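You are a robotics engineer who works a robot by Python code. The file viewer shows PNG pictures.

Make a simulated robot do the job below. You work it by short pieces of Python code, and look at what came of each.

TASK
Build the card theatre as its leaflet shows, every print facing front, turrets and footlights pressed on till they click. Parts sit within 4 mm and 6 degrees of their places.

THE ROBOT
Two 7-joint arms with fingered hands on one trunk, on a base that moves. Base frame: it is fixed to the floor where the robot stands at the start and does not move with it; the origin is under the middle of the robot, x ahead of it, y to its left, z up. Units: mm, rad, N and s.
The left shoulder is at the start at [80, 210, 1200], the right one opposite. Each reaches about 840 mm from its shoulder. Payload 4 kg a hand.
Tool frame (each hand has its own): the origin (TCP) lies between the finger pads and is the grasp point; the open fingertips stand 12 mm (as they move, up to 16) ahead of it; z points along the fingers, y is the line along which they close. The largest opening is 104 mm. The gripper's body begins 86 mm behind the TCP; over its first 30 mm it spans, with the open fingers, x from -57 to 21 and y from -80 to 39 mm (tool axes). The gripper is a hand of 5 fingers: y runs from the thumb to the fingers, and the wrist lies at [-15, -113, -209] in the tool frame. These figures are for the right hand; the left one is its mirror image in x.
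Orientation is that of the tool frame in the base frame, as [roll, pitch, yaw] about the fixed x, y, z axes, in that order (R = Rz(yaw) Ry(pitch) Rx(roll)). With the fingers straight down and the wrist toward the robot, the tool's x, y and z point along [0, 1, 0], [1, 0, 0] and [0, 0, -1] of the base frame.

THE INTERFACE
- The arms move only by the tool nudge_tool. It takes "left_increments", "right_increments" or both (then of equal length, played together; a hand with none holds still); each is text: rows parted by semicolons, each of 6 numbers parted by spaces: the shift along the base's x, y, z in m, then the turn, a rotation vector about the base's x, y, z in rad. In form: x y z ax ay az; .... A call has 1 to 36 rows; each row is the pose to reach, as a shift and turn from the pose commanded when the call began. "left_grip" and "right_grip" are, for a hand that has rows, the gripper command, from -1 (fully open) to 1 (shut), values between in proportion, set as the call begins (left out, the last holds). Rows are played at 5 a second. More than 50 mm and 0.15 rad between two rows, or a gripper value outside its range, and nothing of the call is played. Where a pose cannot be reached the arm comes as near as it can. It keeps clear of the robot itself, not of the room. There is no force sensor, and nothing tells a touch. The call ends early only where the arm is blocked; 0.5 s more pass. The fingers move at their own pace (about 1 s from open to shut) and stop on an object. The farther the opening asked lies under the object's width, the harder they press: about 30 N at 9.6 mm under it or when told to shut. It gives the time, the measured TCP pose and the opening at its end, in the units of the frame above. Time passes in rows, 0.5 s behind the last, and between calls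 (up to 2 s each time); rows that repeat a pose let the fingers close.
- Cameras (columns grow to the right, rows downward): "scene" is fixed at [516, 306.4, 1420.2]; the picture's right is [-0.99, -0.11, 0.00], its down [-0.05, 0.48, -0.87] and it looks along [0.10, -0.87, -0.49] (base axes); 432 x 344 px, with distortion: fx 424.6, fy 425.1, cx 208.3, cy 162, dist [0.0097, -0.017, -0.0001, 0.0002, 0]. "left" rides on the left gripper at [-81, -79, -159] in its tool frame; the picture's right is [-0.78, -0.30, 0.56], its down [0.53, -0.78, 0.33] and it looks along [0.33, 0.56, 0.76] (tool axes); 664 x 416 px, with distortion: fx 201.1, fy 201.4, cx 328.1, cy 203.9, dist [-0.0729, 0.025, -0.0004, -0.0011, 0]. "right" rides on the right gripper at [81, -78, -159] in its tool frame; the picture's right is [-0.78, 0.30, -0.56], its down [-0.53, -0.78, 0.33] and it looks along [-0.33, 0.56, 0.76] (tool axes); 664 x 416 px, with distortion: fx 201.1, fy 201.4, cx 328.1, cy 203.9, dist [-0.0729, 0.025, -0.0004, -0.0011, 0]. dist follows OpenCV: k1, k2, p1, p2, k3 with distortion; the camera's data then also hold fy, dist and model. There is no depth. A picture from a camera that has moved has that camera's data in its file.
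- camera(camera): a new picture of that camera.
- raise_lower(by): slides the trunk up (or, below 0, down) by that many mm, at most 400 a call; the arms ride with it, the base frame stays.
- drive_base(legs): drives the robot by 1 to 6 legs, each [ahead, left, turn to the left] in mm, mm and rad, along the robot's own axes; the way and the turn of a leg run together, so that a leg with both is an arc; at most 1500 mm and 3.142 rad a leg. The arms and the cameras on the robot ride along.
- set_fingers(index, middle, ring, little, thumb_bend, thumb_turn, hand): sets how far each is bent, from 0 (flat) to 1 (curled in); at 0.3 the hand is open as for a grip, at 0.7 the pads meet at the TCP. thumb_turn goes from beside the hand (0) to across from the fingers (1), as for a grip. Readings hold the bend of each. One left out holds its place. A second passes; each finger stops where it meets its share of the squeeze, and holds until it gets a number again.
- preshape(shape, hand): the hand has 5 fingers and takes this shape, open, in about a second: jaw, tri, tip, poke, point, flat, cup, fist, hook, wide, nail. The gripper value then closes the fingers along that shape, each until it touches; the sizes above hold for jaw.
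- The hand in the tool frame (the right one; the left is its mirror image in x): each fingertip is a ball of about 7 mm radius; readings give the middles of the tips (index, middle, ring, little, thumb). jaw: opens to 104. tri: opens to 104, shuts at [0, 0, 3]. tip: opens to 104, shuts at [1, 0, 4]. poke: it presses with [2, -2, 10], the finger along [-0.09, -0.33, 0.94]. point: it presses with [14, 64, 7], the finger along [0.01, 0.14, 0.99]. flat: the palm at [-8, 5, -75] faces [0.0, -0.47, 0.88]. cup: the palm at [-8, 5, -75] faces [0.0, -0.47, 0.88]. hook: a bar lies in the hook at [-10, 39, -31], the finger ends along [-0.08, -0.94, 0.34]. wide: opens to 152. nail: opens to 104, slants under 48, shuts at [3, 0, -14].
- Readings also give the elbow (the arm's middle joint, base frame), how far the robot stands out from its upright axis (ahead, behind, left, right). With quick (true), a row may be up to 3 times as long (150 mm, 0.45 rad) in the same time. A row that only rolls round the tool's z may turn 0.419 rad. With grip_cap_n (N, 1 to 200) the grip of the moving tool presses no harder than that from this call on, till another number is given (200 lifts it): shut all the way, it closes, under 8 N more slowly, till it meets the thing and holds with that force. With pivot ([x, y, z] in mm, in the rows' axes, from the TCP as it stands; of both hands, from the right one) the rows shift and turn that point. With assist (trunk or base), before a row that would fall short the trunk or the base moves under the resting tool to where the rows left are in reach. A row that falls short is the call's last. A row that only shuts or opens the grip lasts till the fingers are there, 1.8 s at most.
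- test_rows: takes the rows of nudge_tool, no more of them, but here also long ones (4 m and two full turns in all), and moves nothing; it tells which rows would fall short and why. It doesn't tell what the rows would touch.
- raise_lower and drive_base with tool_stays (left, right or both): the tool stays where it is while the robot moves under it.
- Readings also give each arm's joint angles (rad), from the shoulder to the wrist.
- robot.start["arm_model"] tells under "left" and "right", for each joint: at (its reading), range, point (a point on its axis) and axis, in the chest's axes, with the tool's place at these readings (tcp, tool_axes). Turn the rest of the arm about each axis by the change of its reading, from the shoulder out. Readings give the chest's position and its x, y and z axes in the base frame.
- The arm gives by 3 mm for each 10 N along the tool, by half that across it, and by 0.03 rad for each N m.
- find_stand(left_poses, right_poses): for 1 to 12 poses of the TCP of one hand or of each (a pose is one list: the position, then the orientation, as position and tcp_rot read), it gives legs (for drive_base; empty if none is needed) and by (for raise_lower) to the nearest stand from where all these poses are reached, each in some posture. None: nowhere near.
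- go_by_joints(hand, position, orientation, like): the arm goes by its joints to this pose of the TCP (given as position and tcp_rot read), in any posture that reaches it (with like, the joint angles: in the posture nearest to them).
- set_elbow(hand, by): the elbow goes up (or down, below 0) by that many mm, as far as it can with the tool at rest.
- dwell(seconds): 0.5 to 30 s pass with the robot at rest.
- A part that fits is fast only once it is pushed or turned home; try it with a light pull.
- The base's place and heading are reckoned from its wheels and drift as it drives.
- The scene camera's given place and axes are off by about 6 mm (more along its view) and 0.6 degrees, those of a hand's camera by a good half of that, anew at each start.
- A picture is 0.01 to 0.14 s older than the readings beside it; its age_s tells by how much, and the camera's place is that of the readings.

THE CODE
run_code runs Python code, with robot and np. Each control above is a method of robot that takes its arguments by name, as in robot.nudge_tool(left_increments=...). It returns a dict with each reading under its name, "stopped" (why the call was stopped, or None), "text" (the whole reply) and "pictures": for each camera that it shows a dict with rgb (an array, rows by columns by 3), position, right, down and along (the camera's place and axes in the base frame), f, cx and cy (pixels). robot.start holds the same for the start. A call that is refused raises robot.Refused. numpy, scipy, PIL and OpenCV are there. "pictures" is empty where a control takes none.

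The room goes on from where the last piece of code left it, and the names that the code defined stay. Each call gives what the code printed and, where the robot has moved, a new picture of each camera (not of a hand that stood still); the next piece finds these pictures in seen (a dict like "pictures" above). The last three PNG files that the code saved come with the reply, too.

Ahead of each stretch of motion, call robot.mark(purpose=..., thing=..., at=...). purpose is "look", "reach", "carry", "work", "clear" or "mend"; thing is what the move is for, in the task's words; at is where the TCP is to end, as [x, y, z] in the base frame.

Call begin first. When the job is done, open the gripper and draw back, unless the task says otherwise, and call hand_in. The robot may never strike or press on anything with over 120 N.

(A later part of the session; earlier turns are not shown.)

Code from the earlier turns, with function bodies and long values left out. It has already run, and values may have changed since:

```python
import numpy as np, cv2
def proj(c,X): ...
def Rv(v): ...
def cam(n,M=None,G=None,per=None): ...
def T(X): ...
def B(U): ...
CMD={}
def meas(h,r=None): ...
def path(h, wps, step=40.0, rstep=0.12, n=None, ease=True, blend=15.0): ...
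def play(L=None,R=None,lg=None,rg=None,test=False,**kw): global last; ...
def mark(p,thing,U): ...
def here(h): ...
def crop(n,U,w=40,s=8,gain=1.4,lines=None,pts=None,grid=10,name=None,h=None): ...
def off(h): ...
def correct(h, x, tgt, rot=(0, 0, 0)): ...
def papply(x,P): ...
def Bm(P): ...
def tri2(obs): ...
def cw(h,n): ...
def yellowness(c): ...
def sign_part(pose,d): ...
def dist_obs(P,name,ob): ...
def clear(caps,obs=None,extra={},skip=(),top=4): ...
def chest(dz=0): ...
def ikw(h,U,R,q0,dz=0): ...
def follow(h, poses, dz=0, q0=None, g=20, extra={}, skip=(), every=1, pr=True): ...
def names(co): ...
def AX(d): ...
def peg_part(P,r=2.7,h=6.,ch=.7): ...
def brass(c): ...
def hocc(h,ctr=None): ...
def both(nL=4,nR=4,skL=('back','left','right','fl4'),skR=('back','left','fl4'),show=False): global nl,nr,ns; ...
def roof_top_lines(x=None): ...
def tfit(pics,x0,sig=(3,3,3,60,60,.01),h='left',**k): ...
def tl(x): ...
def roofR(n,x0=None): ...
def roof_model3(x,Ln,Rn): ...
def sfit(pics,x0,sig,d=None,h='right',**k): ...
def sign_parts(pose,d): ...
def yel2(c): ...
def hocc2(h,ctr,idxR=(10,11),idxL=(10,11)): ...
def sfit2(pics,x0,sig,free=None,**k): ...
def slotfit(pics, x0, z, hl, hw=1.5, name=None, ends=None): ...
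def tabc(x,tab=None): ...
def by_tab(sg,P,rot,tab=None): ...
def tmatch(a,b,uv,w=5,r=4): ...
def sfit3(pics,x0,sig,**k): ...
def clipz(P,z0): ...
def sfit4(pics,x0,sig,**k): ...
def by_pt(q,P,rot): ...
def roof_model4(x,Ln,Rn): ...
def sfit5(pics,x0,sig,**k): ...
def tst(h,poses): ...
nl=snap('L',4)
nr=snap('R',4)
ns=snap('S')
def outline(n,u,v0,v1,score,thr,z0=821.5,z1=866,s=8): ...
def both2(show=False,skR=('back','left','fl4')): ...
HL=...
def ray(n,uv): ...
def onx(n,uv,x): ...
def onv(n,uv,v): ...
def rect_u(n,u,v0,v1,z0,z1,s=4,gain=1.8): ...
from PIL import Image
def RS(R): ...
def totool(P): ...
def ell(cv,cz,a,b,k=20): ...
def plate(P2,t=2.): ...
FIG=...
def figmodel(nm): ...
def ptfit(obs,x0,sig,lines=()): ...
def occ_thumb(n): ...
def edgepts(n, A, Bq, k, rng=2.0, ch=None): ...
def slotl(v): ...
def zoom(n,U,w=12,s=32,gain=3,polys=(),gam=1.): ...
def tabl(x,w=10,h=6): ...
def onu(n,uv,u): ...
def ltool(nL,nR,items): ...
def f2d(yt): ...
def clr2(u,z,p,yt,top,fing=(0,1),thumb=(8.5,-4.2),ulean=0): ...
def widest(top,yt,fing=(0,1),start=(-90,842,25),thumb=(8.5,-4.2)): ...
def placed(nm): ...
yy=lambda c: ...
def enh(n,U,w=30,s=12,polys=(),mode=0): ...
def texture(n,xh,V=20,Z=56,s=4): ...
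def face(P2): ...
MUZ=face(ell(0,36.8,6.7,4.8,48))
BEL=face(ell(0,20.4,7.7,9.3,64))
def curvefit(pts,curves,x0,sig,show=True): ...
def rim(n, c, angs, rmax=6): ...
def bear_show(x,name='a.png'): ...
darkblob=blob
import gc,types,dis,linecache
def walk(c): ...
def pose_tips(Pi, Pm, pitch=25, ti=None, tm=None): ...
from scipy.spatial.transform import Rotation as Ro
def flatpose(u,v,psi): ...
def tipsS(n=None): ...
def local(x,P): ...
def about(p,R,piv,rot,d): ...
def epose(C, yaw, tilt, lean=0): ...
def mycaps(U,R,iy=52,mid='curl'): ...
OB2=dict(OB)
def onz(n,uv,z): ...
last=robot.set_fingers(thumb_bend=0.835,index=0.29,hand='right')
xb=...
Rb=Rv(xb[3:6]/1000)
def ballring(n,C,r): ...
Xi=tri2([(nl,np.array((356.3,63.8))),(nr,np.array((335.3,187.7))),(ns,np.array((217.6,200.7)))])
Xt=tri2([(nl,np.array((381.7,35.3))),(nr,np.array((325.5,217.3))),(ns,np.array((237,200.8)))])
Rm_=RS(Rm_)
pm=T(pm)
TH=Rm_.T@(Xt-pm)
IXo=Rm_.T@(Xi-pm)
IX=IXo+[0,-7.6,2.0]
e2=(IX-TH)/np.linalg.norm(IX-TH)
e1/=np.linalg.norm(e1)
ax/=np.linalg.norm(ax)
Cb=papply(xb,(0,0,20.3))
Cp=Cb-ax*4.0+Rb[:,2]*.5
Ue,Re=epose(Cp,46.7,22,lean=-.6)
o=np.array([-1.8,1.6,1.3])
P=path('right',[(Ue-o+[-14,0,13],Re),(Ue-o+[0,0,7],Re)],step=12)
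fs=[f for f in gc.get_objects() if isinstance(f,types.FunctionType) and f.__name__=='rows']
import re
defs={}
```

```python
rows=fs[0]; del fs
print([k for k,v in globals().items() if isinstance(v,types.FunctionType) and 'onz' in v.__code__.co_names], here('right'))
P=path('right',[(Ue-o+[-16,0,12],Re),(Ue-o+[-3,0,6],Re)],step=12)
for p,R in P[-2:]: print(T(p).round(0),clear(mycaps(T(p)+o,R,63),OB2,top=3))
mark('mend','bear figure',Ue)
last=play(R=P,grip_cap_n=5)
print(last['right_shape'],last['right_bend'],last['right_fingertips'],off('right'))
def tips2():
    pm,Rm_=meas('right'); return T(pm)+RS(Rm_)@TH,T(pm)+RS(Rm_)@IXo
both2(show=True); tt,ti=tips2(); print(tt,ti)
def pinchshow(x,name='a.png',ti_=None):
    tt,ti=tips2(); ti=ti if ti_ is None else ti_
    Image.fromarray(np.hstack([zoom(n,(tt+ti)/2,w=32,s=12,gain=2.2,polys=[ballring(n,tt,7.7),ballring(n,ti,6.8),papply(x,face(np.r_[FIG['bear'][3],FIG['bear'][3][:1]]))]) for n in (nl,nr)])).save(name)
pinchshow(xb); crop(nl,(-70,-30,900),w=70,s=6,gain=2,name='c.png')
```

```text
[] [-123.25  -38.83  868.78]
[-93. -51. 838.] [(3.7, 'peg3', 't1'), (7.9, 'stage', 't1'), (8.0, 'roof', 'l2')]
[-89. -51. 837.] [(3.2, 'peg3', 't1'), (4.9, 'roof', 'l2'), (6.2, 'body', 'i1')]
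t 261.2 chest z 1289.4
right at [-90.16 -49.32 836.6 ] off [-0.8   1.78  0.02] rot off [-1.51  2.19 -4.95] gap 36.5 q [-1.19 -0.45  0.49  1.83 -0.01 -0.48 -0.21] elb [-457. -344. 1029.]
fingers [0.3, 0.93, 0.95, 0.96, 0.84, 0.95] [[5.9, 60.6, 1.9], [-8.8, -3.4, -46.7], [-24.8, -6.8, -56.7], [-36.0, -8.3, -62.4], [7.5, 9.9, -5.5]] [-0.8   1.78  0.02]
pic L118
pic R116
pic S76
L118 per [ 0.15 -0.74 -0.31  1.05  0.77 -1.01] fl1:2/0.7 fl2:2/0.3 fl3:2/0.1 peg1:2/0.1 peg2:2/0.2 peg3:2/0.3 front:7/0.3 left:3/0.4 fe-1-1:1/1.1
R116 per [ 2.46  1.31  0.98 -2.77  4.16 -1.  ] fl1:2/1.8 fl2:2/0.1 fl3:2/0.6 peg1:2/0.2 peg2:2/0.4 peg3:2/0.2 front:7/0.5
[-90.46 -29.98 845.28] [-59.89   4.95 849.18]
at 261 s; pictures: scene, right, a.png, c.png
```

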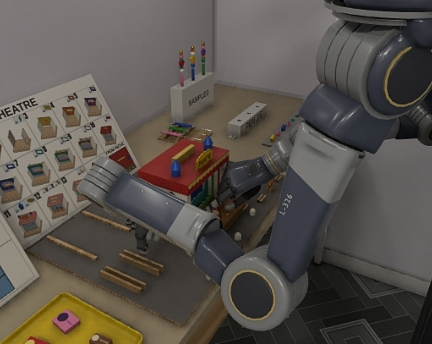

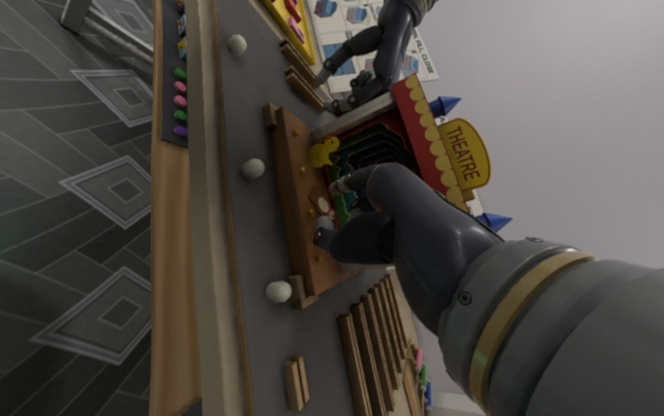

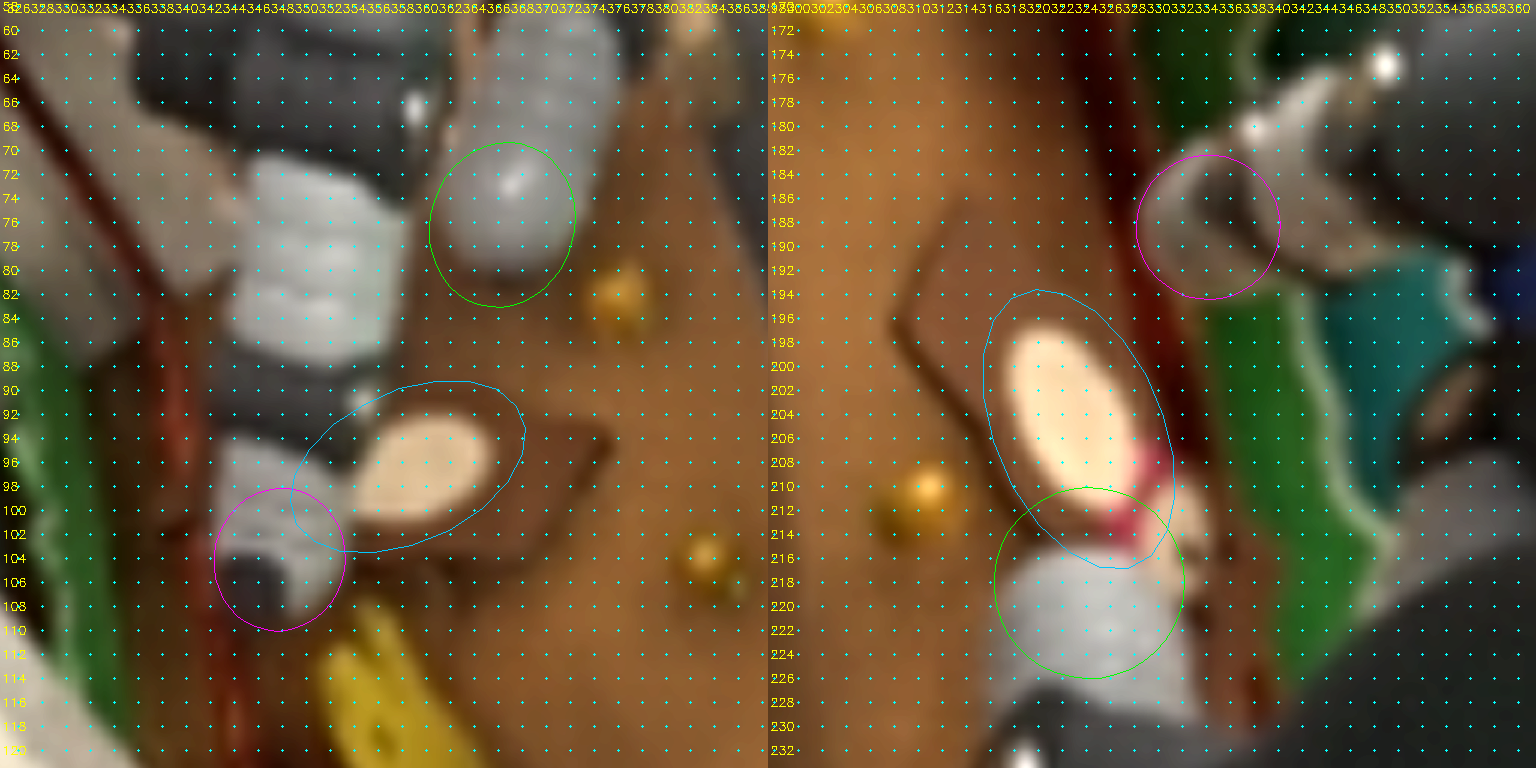

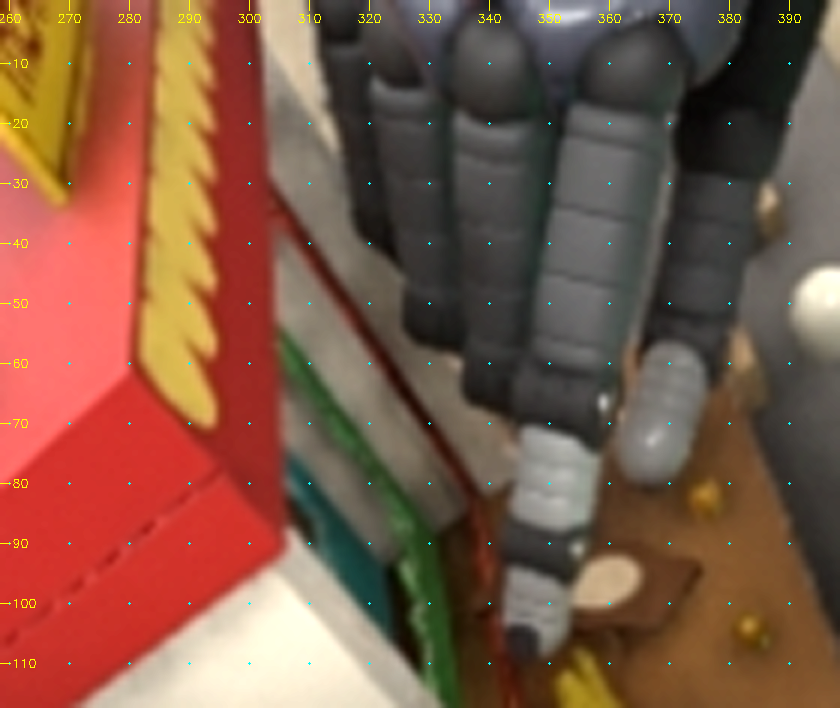

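```python
Xt=tri2([(nl,np.array((366.4,73.6))),(nr,np.array((323.3,223.)))]); Xi=tri2([(nl,np.array((347.5,103.2))),(nr,np.array((334.4,188.5)))])
pm,Rm_=meas('right'); Rm_=RS(Rm_); pm=T(pm)
print(Rm_.T@(Xt-pm),Rm_.T@(Xi-pm), 'by readings',pm+Rm_@(TH+[-1.2,-4.8,2.5]),pm+Rm_@(IXo+[-1.2,-1.6,.9]))
print(local(xb,[Xt,Xi]).round(1))
Image.fromarray(np.hstack([zoom(ns,(Xt+Xi)/2,w=20,s=18,gain=2,polys=[ballring(ns,Xt,7.7),ballring(ns,Xi,6.8)])])).save('a.png')
```

```text
[-92.  -34.9 844.5] [0.6 0.3 0.5 0.1]
[-60.3   4.5 849.9] [0.2 0.1 0.2 0.1]
[ 6.88 12.53 -8.37] [ 5.32 62.71 -0.52] by readings [-91.09 -34.65 842.35] [-59.5    2.93 848.45]
[[-10.8 -28.4  22.9]
 [-10.3  22.2  18.8]]
at 261 s; pictures: a.png
```

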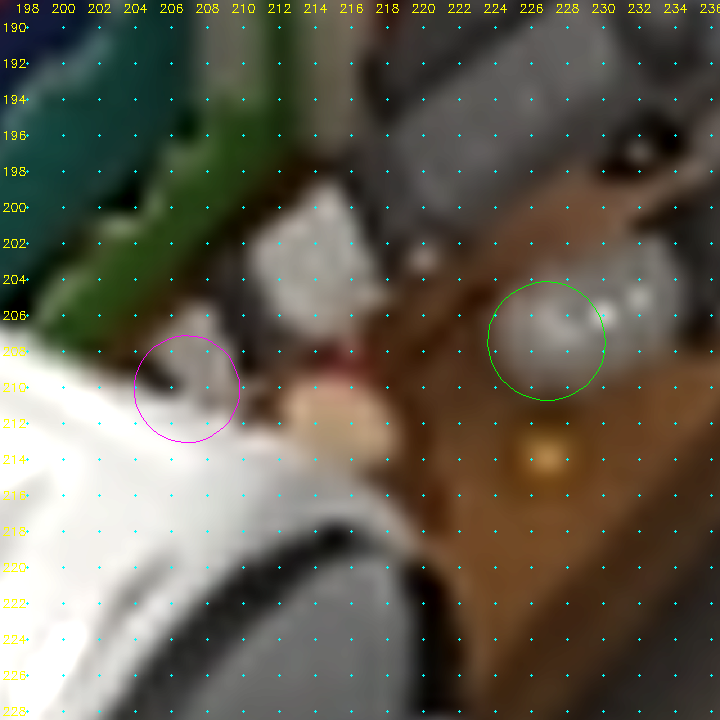

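```python
last=robot.set_fingers(thumb_bend=0.87,hand='right'); print(last['right_bend'],last['right_fingertips'],off('right'))
both2(); pinchshow(xb)
```

```text
[0.29, 0.93, 0.95, 0.96, 0.9, 0.94] [[6.1, 59.2, 1.5], [-8.8, -3.4, -46.7], [-24.8, -6.8, -56.7], [-36.0, -8.3, -62.4], [9.3, 13.9, -7.2]] [-0.68  1.29 -0.48]
pic L119
pic R117
pic S77
at 262 s; pictures: scene, right, a.png
```

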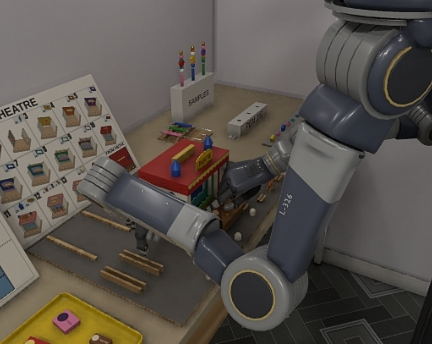

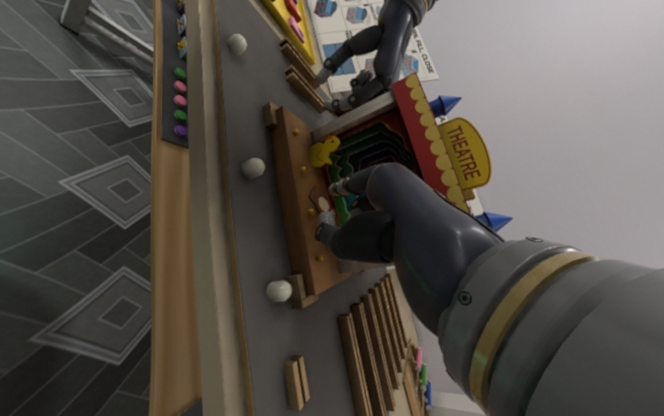

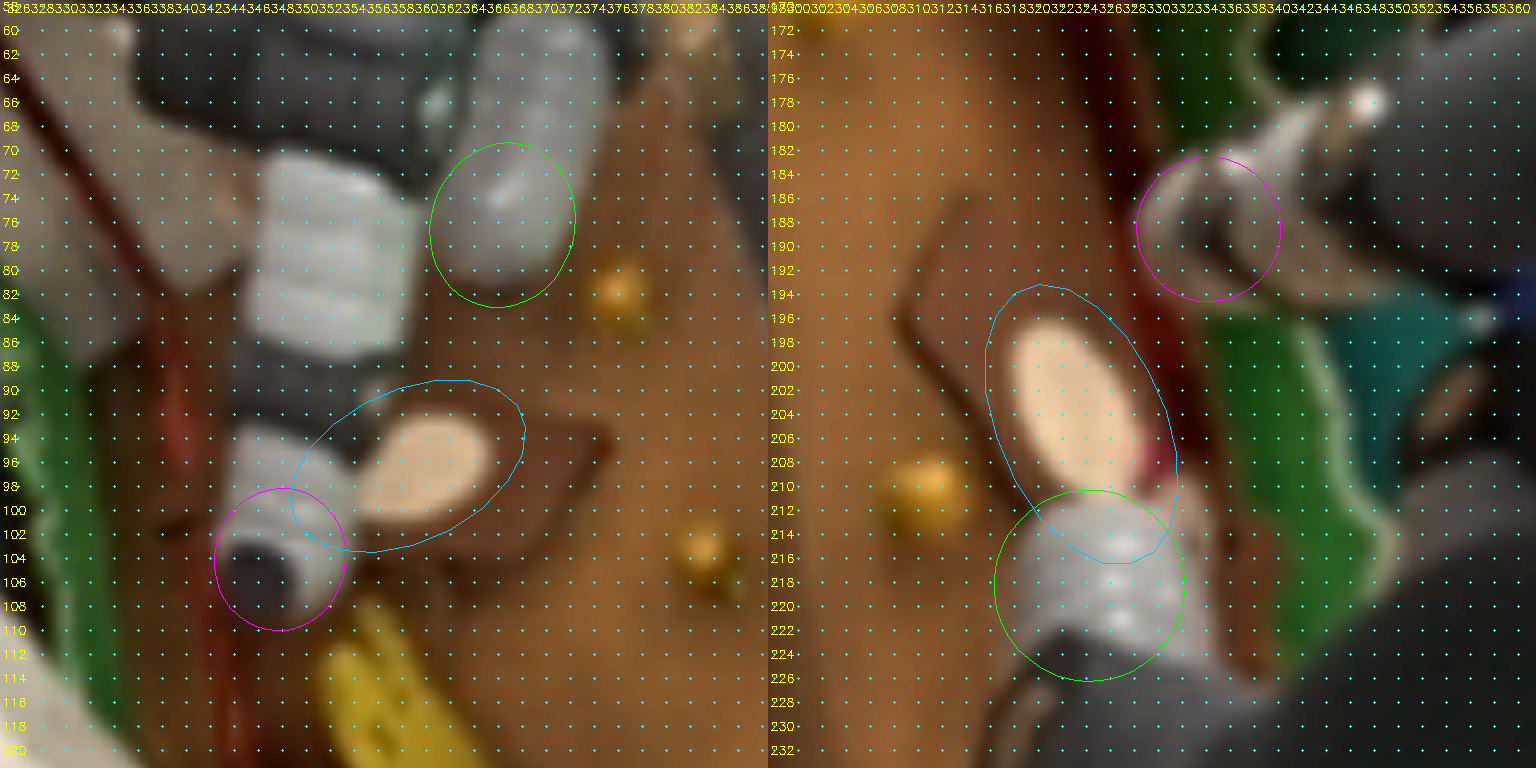

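```python
Xt=tri2([(nl,np.array((366.0,74.7))),(nr,np.array((325,218.8)))]); Xi=tri2([(nl,np.array((348.2,102.3))),(nr,np.array((333.8,189.7)))])
pm,Rm_=meas('right'); Rm_=RS(Rm_); pm=T(pm)
TH=Rm_.T@(Xt-pm); IXo=Rm_.T@(Xi-pm); print(TH,IXo)
hz=np.array([Rb[0,2],Rb[1,2],0]); hz/=np.linalg.norm(hz)
sc=lambda X:np.array([(X-Cb)@ax,(X-Cb)@hz+20.3,X[2]]).round(1)
print('thumb s,l,z',sc(Xt),'index',sc(Xi))
```

```text
[-91.  -31.4 846. ] [0.2 0.1 0.2 0.1]
[-61.2   2.7 849. ] [0.3 0.2 0.3 0.1]
[ 7.82 16.69 -9.91] [ 5.46 61.01 -0.49]
thumb s,l,z [-26.4  20.4 846. ] index [ 18.8  17.8 849. ]
at 262 s; pictures: none, as the robot has not moved
```

```python
p0=here('right'); Rn=CMD['right'][1]; d=2.2*ax+1.6*hz+[0,0,-5.0]
mark('mend','bear figure',p0+d)
last=play(R=[(B(p0+d*[.8,.8,.45]),Rn),(B(p0+d),Rn)])
print(last['right_bend'],last['right_fingertips'],off('right'))
both2(); tt,ti=tips2(); print(sc(tt),sc(ti)); pinchshow(xb)
```

```text
t 263.0 chest z 1289.4
right at [-88.83 -49.6  833.1 ] off [-2.12  1.03  1.52] rot off [-0.71  0.24 -4.2 ] gap 31.5 q [-1.2  -0.45  0.5   1.81 -0.   -0.47 -0.22] elb [-458. -344. 1025.]
[0.32, 0.93, 0.95, 0.96, 0.88, 0.94] [[6.0, 58.0, 2.4], [-8.8, -3.4, -46.7], [-24.8, -6.8, -56.7], [-36.0, -8.3, -62.4], [8.3, 12.9, -8.4]] [-2.12  1.03  1.52]
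pic L120
pic R118
pic S78
[-25.4  21.  843. ] [ 19.8  18.5 846. ]
at 263 s; pictures: scene, right, a.png
```

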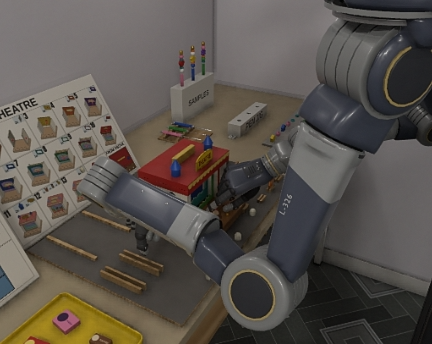

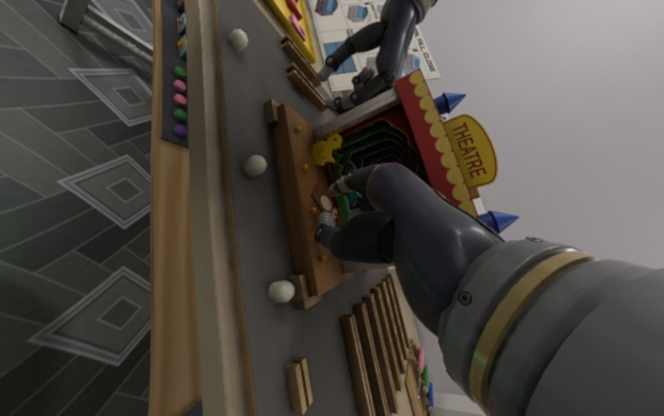

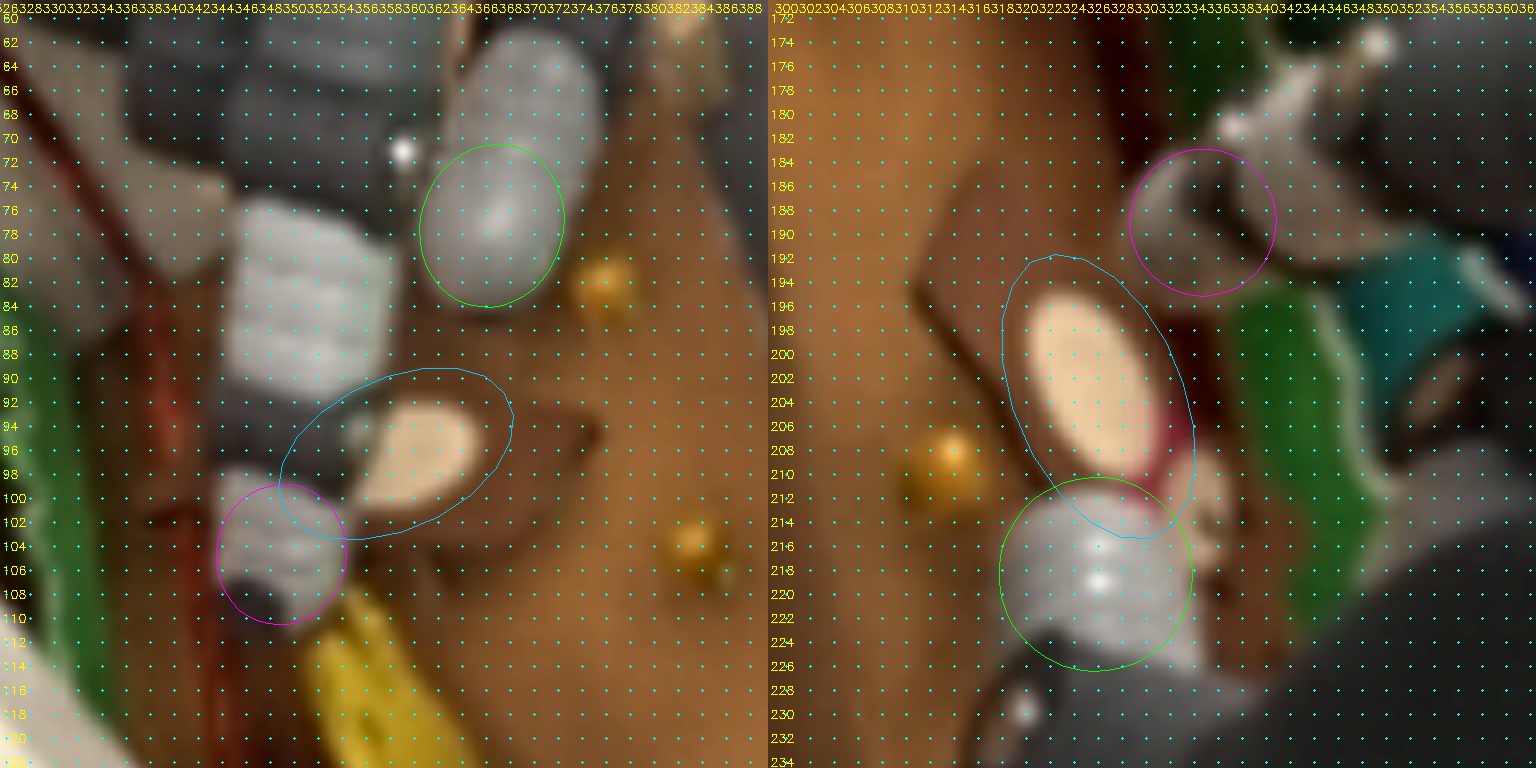

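```python
p0=here('right'); Rn=CMD['right'][1]; d=.9*ax+.8*hz+[0,0,-1.8]
mark('mend','bear figure',p0+d)
last=play(R=[(B(p0+d),Rn)])
tt,ti=tips2(); print(sc(tt),sc(ti),last['right_fingertips'])
last=robot.set_fingers(index=0.5,hand='right'); print(last['right_bend'],last['right_fingertips'],off('right'))
both2(); pinchshow(xb)
```

```text
t 263.7 chest z 1289.5
right at [-87.98 -48.56 832.2 ] off [-2.47  1.97  2.42] rot off [ 0.64  0.43 -1.83] gap 30.8 q [-1.2  -0.44  0.5   1.8   0.01 -0.46 -0.23] elb [-457. -346. 1027.]
[-24.1  20.9 842.1] [ 21.1  18.3 845.2] [[5.8, 58.9, 2.7], [-8.8, -3.4, -46.7], [-24.8, -6.8, -56.7], [-36.0, -8.3, -62.4], [8.7, 14.2, -8.2]]
[0.36, 0.93, 0.95, 0.96, 0.87, 0.94] [[6.9, 50.9, 3.9], [-8.8, -3.4, -46.7], [-24.8, -6.8, -56.7], [-36.0, -8.3, -62.4], [9.4, 16.1, -9.9]] [-0.38  1.48  1.12]
pic L121
pic R119
pic S79
at 265 s; pictures: scene, right, a.png
```

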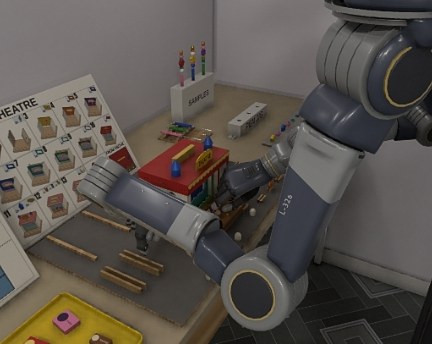

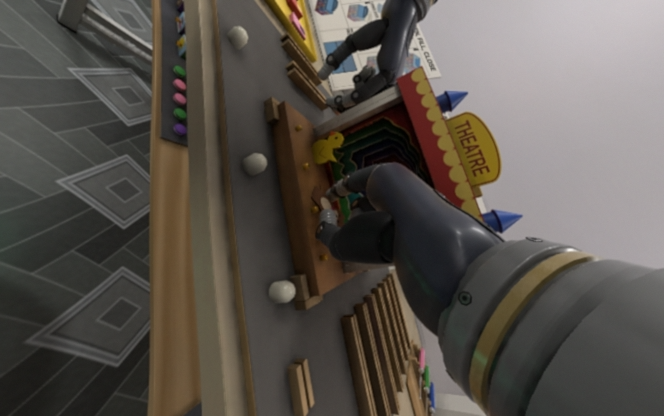

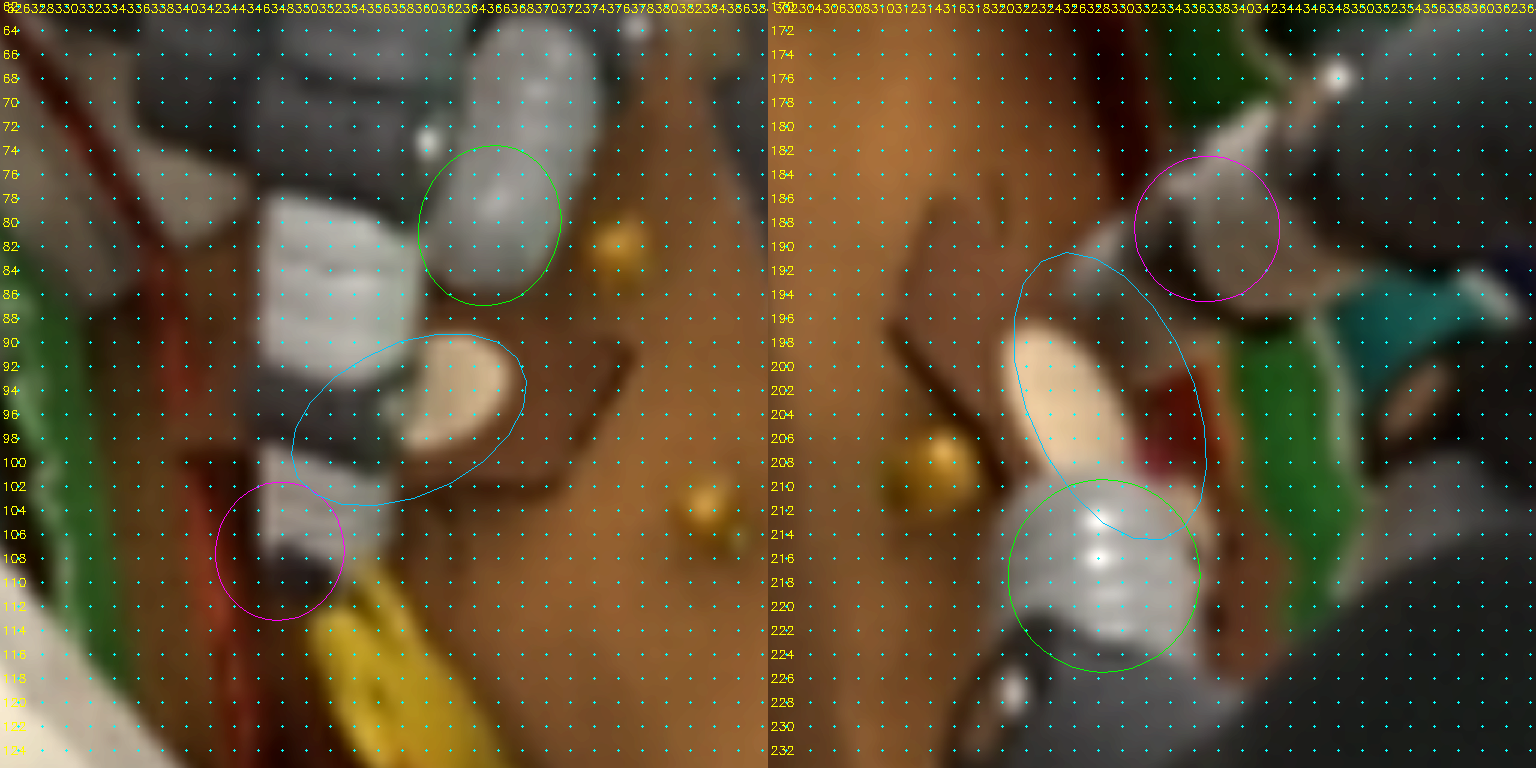

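```python
p0=here('right'); Rn=CMD['right'][1]
mark('mend','bear figure',p0+[-3,0,5])
last=play(R=[(B(p0+d),Rn) for d in np.array([[0,0,0],[0,0,0],[-.5,0,1.2],[-1.5,0,3],[-3,0,5]])])
print(last['right_bend'],last['right_fingertips'],off('right'))
both2(); pinchshow(xb)
```

```text
t 266.5 chest z 1289.4
right at [-89.17 -49.32 834.9 ] off [-0.66  1.21  0.12] rot off [-1.51  2.19 -3.95] gap 22.1 q [-1.19 -0.45  0.49  1.83 -0.   -0.48 -0.22] elb [-458. -344. 1026.]
[0.37, 0.93, 0.95, 0.96, 0.89, 0.94] [[6.3, 49.7, 4.0], [-8.8, -3.4, -46.7], [-24.8, -6.8, -56.7], [-36.0, -8.3, -62.4], [9.4, 16.1, -9.9]] [-0.66  1.21  0.12]
pic L122
pic R120
pic S80
at 266 s; pictures: scene, right, a.png
```

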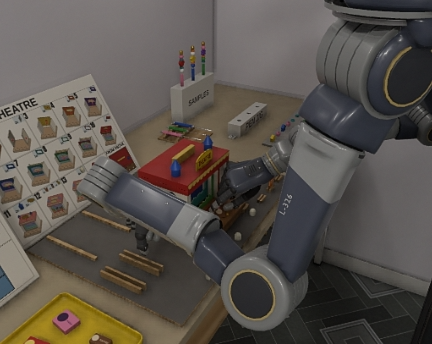

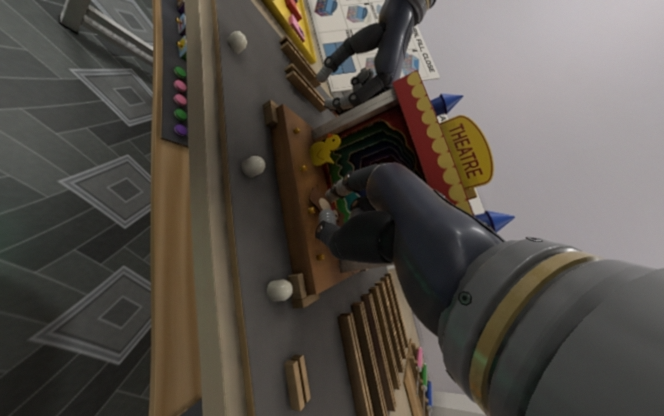

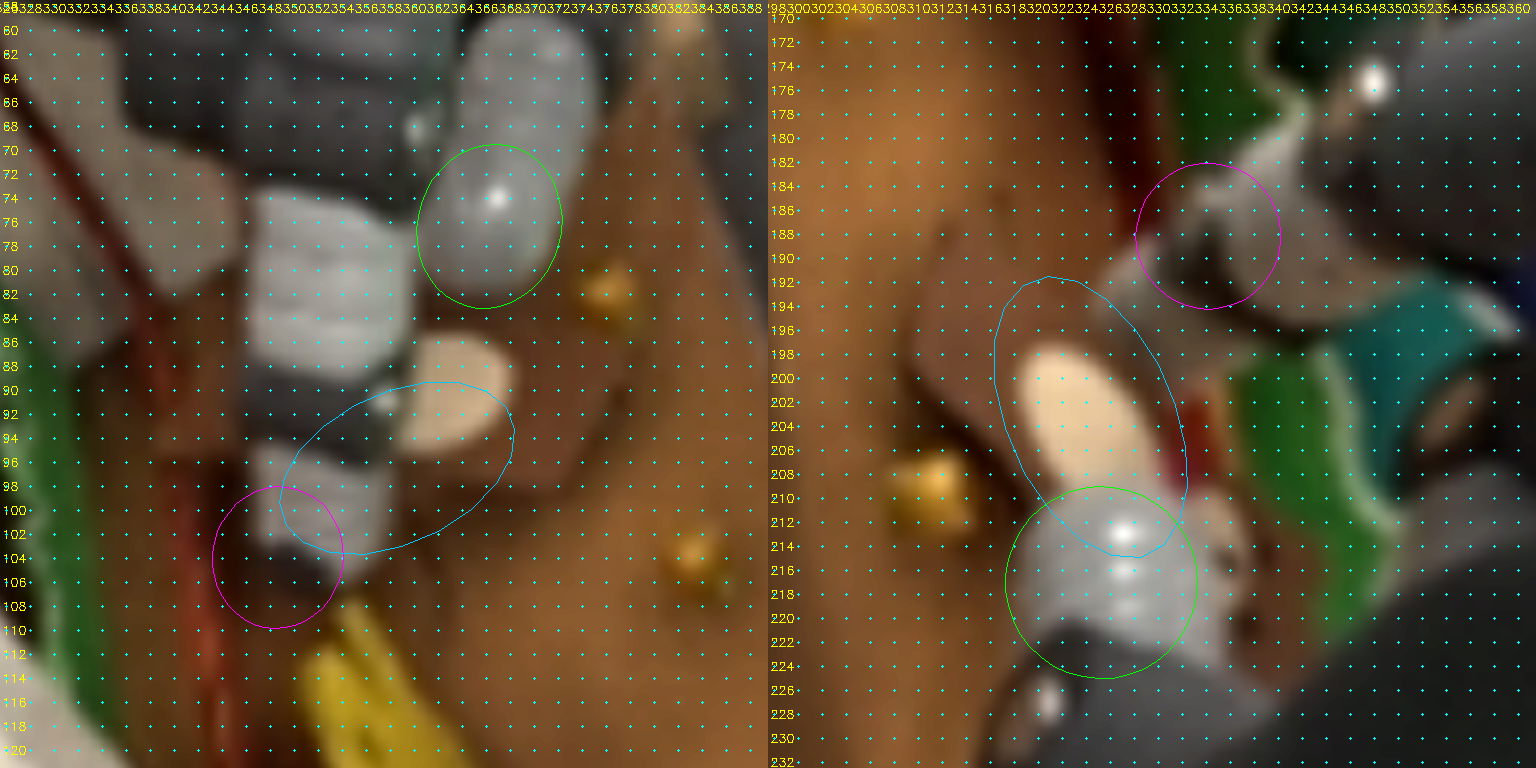

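```python
bR=rim(nr,(323.5,203),list(range(110,380,20)),rmax=10); bL=rim(nl,(362,90),list(range(-90,110,15)),rmax=10)
e1_=darkblob(nr,(337.3,220.3),1.8); n1=darkblob(nr,(335.5,215.3),1.5); print(e1_,n1)
x0=xb+np.array([-4.5,-3.5,4,0,0,0])
xb2=curvefit([(nr,face((0,38.7))[0],n1,.5),(nr,face((-4.5,42.8))[0],e1_,.7),(nr,face((10,0))[0],(314.5,186.5),1.2),(nr,face((-10,0))[0],(309,198),1),(nl,face((10,0))[0],(370.5,98),.8),(nl,face((-10,0))[0],(377.5,85.5),1)],[(nr,BEL,bR,.3),(nl,BEL,bL,.3)],x0,[9,9,5,600,600,600])
Rb2=Rv(xb2[3:6]/1000); print(Rb2.round(2)); bear_show(xb2)
def tips3():
    pm,Rm_=meas('right'); f=np.array(last['right_fingertips']); return T(pm)+RS(Rm_)@(f[4]+[-1,2.4,-1.5]),T(pm)+RS(Rm_)@(f[0]+[-.6,1.8,-2])
print(local(xb2,np.array(tips3())).round(1))
```

```text
[337.73 220.76] [338.44 215.4 ]
x [ -93.6   -4.   836.   486.4 1307.8 -562.9] 
sd [ 0.4  0.5  0.3 25.9 21.9 25.2] 
res [-4.9  0.6  0.2  0.3 -0.8 -0.2  0.1  1.1  1.6  0.9  1.4  0.3 -1.2  0.9  1.1  0.3 -0.1  0.  -0.4  0.3  0.2  0.3  0.1 -0.2 -0.2 -0.8 -0.   0.   0.1 -0.1  0.3
 -0.1 -0.2 -0.1 -0.1 -0.2  0.2  0.4  0.3 -0.4 -0.2 -0.2 -0.5 -0.3 -0.  -0.1]
[[ 0.16  0.64  0.75]
 [-0.11  0.77 -0.63]
 [-0.98  0.02  0.2 ]]
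[[ -6.8 -17.   20.2]
 [ -2.2  18.3  23.5]]
at 266 s; pictures: a.png
```

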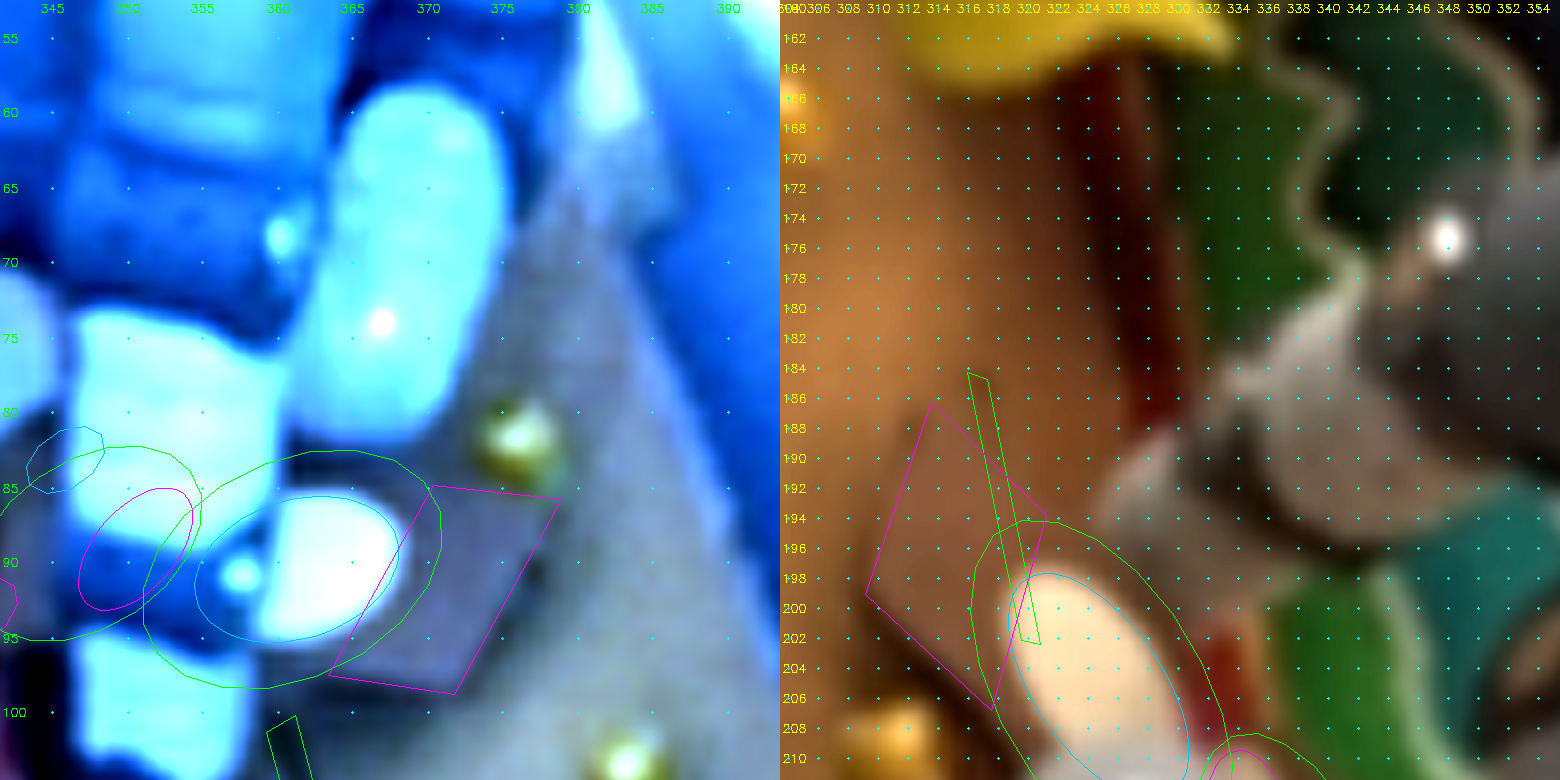

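```python
tt,ti=tips3()
im=[np.hstack([zoom(n,X,w=13,s=22,gain=2.3,polys=[ballring(n,X,r),papply(xb2,face(np.r_[FIG['bear'][3],FIG['bear'][3][:1]]))]) for n in (nl,nr,ns)]) for X,r in ((tt,7.7),(ti,6.8))]
Image.fromarray(np.vstack(im)).save('a.png'); print(tt,ti,[proj(cam(n),B(X)).round(1) for X in (tt,ti) for n in (nl,nr,ns)])
```

```text
[-90.24 -29.06 846.36] [-64.59  -4.41 843.15] [array([366. ,  76.2]), array([326.2, 214.7]), array([225. , 207.8]), array([352.4, 100.9]), array([330.3, 195.2]), array([210.3, 211.1])]
at 266 s; pictures: a.png
```

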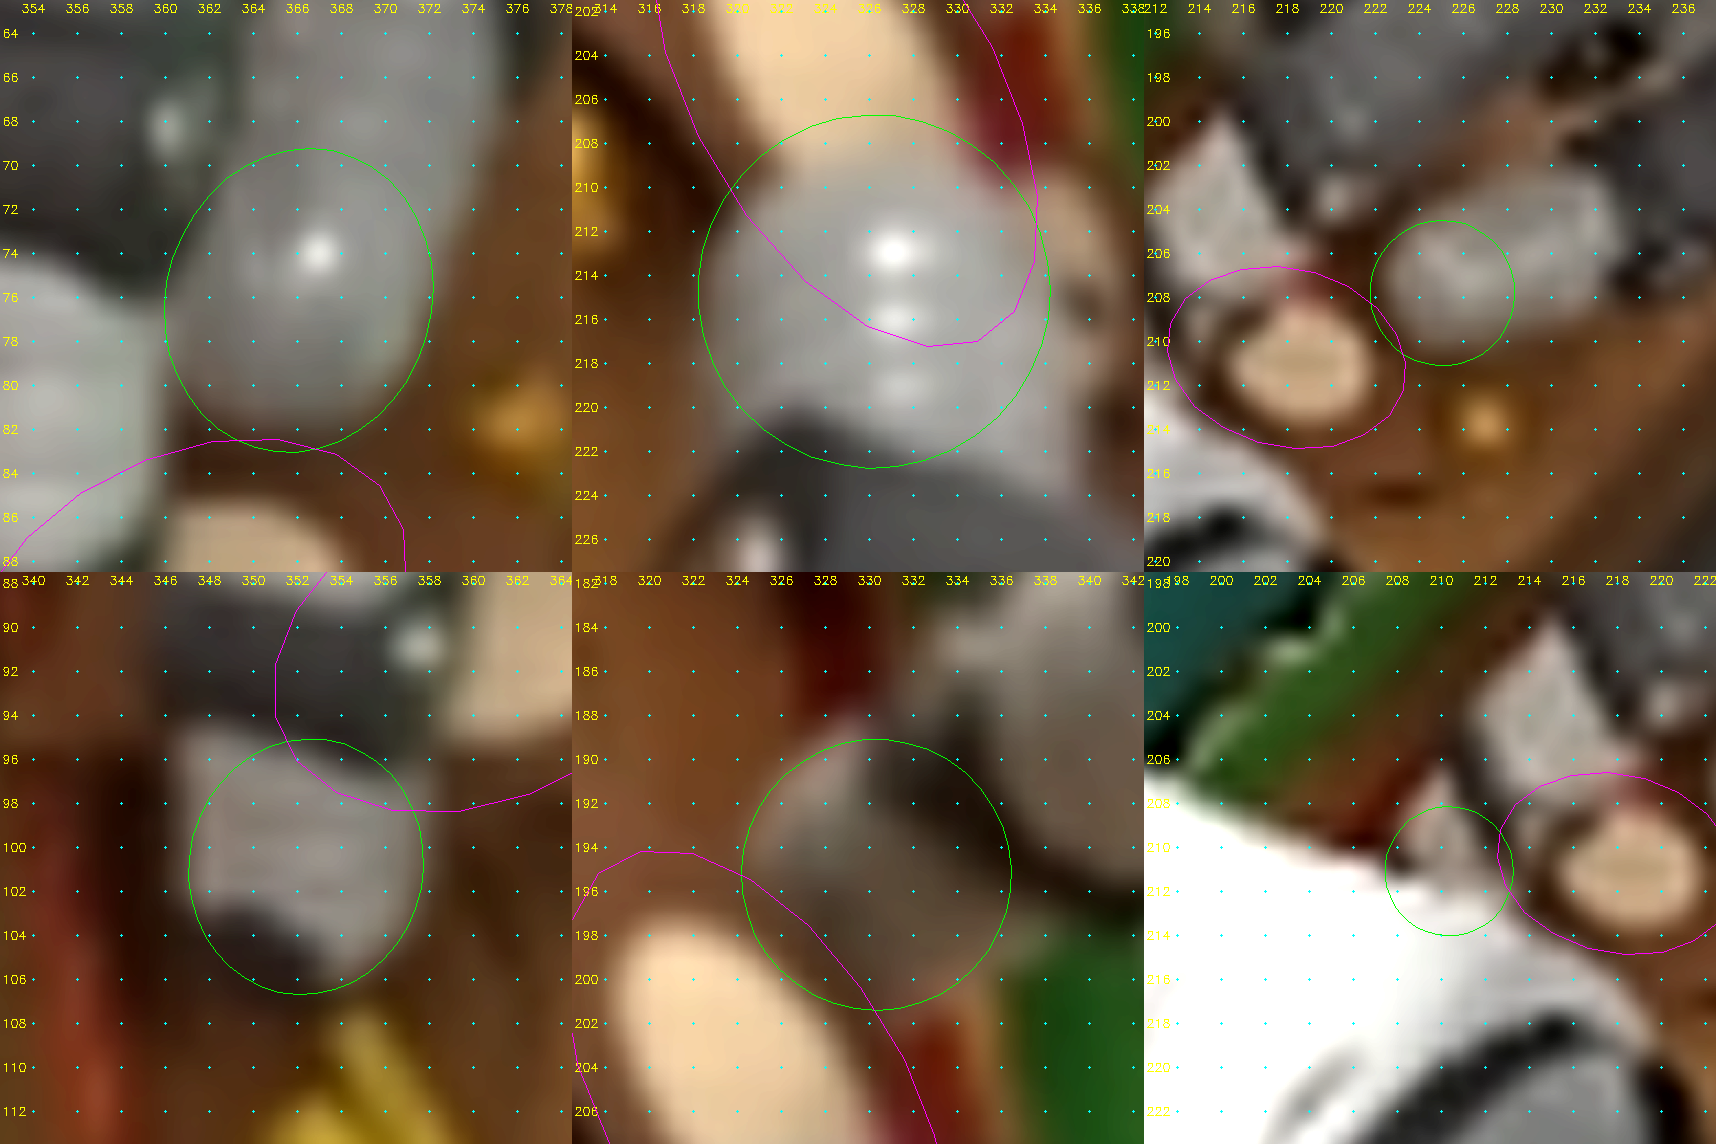

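```python
Xt=tri2([(nl,np.array((366.0,75.))),(nr,np.array((326,216.8))),(ns,np.array((225.3,207)))]); Xi=ti
print(local(xb2,[Xt,Xi]).round(1))
pm,Rm_=meas('right'); Rm_=RS(Rm_); pm=T(pm); TH=Rm_.T@(Xt-pm); IX=Rm_.T@(Xi-pm); IXo=IX; print(TH,IX)
def rotv(R): return Ro.from_matrix(R).as_rotvec()*1000
def partpose(xc,Rt,Pt,loc=(0,0,21.5)):
    # commanded tool pose that brings the part (now at xc) to rotation Rt with its point loc at Pt
    return correct('right',xc,np.array(Pt,float)-Rt@np.array(loc,float),rotv(Rt))
Rflat=Rv(flatpose(0,0,-90)[3:]/1000); print(Rflat.round(2))
Uh,Rh=partpose(xb2,Rflat,(-131.5,-263,828))
p0=here('right'); Rn=CMD['right'][1]; o=off('right')
def mid_(t): return Rv(Ro.from_matrix(Rh@Rn.T).as_rotvec()*t)@Rn
W=[(p0+[-2,0,4],Rn),(p0+[-12,0,11],Rn)]
for t,C in [(.25,(-112,-45,866)),(.6,(-118,-125,880)),(.9,(-124,-205,884)),(1,(-130,-258,868))]:
    R_=mid_(t); W.append((np.array(C)-RS(R_)@((TH+IX)/2)-o,R_))
W.append((Uh,Rh))
P=path('right',W,step=24,rstep=.08,blend=8)
OB3=dict(OB2); OB3['crab']=([-136,-226,811],[-130,-189,857]); OB3['rack']=([-70,-280,811],[110,-125,828])
for p,R in P:
    D=RS(R)@RS(Rn).T; xo=T(p)+o+D@(xb2[:3]-p0-o); Rr=D@Rb2
    caps=mycaps(T(p)+o,R,52); bc=[(xo+Rr@np.array(a),xo+Rr@np.array(b),1.5,1.5) for a,b in (([0,10,0],[0,-10,0]),([0,12,0],[0,12,53]),([0,-12,0],[0,-12,53]))]
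    print(T(p).round(0),clear(caps,OB3,top=2),clear(bc,OB3,top=1))
print(play(R=P,test=True)['text'][:200])
```

```text
[-90.7 -31.2 846.3] [0.1 0.2 0.3 0.  0.3 0.4]
[[ -6.6 -18.9  21.2]
 [ -2.2  18.3  23.5]]
[  7.52  16.53 -11.43] [ 5.7 51.5  2. ]
[[ 0.  1.  0.]
 [ 0.  0. -1.]
 [-1.  0.  0.]]
[-96. -51. 843.] [(9.3, 'roof', 'l2'), (9.4, 'stage', 'i1')] [(5.4, 'peg3', 'i3')]
[-108.  -56.  848.] [(15.2, 'stage', 'i1'), (16.8, 'peg3', 'i1')] [(14.4, 'peg3', 'i3')]
[-117.  -64.  851.] [(14.8, 'peg3', 'i1'), (18.7, 'stage', 'i1')] [(15.8, 'peg3', 'i2')]
[-127.  -72.  854.] [(17.4, 'peg3', 'i1'), (22.1, 'stage', 'i1')] [(20.2, 'peg3', 'i2')]
[-132.  -87.  857.] [(23.3, 'peg4', 'i1'), (25.5, 'stage', 'i1')] [(23.5, 'wallR', 'i2')]
[-135. -104.  861.] [(23.1, 'peg4', 'i1'), (28.8, 'stage', 'i1')] [(27.5, 'peg4', 'i2')]
[-139. -121.  864.] [(30.6, 'wallR', 'i1'), (32.1, 'stage', 'i1')] [(31.6, 'peg4', 'i2')]
[-142. -138.  867.] [(37.9, 'stage', 'i1'), (37.9, 'wallR', 'i1')] [(38.3, 'stage', 'i2')]
[-145. -157.  869.] [(46.2, 'crab', 't1'), (50.5, 'rack', 'i1')] [(28.6, 'crab', 'i3')]
[-148. -177.  870.] [(30.4, 'crab', 't1'), (52.0, 'rack', 'i1')] [(20.5, 'crab', 'i3')]
[-151. -197.  871.] [(21.2, 'crab', 't1'), (53.6, 'rack', 'i1')] [(19.9, 'crab', 'i3')]
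[-154. -217.  872.] [(22.0, 'crab', 't1'), (55.4, 'rack', 'i1')] [(20.6, 'crab', 'i3')]
[-157. -238.  866.] [(17.0, 'crab', 't1'), (51.8, 'rack', 'i1')] [(14.5, 'crab', 'i1')]
[-160. -259.  860.] [(21.5, 'crab', 't1'), (48.4, 'rack', 'i1')] [(7.9, 'crab', 'i1')]
[-162. -270.  844.] [(28.0, 'crab', 't1'), (33.3, 'mat', 'i1')] [(10.3, 'crab', 'i1')]
[-163. -273.  829.] [(17.8, 'mat', 'i1'), (24.7, 'crab', 'i2')] [(12.8, 'crab', 'i1')]
[-163. -274.  821.] [(10.1, 'mat', 'i1'), (18.5, 'table', 'i1')] [(14.0, 'crab', 'i1')]
every row is in reach
right fingertips at the last pose, as now bent (base frame): [[435.0, -727.0, 829.0], [372.0, -710.0, 868.0], [362.0, -721.0, 879.0], [356.0, -729.0, 887.0], [403.0, -710.0, 834.0]]
every row is in reach
right fingertips at the last pose, as now bent (base frame): [[435.0, -727.0, 829.0], [372.0, -710.0, 868.0], [362.0, -721.0, 879.0], [356.0, -729.0, 887.0], [403.0, -710.0, 834.
at 266 s; pictures: scene
```

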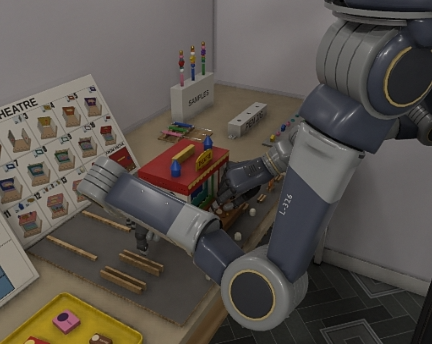

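```python
P=[(B(p0+[-1.5,0,3.5]),Rn)]+P
mark('mend','bear figure',Uh)
last=play(R=P)
print(last['right_bend'],last['right_fingertips'],off('right'))
xprev=xb2.copy(); pprev=(pm,Rm_)
def carried(x,pp):
    p,R=meas('right'); p=T(p); D=RS(R)@pp[1].T; return np.r_[p+D@(x[:3]-pp[0]),rotv(D@Rv(x[3:6]/1000))]
both2(show=True); x3=carried(xb2,pprev); print(x3,papply(x3,(0,0,21.5)))
def bshow(x,ns_=None,name='a.png',w=28,s=14,extra=()):
    pl_=[papply(x,np.r_[C,C[:1]]) for C in (MUZ,BEL)]+[papply(x,face(np.r_[np.array(P,float),np.array(P,float)[:1]])) for P in FIG['bear']]+list(extra)
    Image.fromarray(np.hstack([zoom(n,papply(x,(0,0,24)),w=w,s=s,gain=2.2,polys=pl_) for n in (ns_ or (nr,ns))])).save(name)
bshow(x3,extra=[np.array(HL[2])])
```

```text
t 270.5 chest z 1291.1
right at [-164.32 -273.71  822.6 ] off [-1.34  0.47  1.55] rot off [-3.69  4.78 -0.03] gap 21.7 q [-0.39 -0.8   0.28  1.95 -0.39 -0.35  0.49] elb [-610. -288. 1097.]
[0.37, 0.93, 0.95, 0.96, 0.89, 0.94] [[6.3, 49.7, 4.0], [-8.8, -3.4, -46.7], [-24.8, -6.8, -56.7], [-36.0, -8.3, -62.4], [9.1, 14.9, -8.9]] [-1.34  0.47  1.55]
pic L123
pic R121
pic S81
L123 per [ 0.06 -0.73 -0.52  2.27  0.81 -0.39] fl1:2/0.6 fl2:2/0.7 fl3:2/0.3 peg1:2/0.1 peg2:2/0.2 peg3:2/0.2 peg4:2/0.1 front:8/0.5 left:3/0.5 fs-1:2/0.0 fe-1-1:1/0.1 fe-11:1/0.1
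R121 per [ 0.85  0.32  0.95 -0.92  2.06  0.5 ] fl3:2/1.9 front:1/0.2 right:5/0.1
[ -132.27  -242.11   829.24  1202.83  1208.69 -1209.87] [-132.2  -263.61  829.34]
at 271 s; pictures: scene, right, a.png
```

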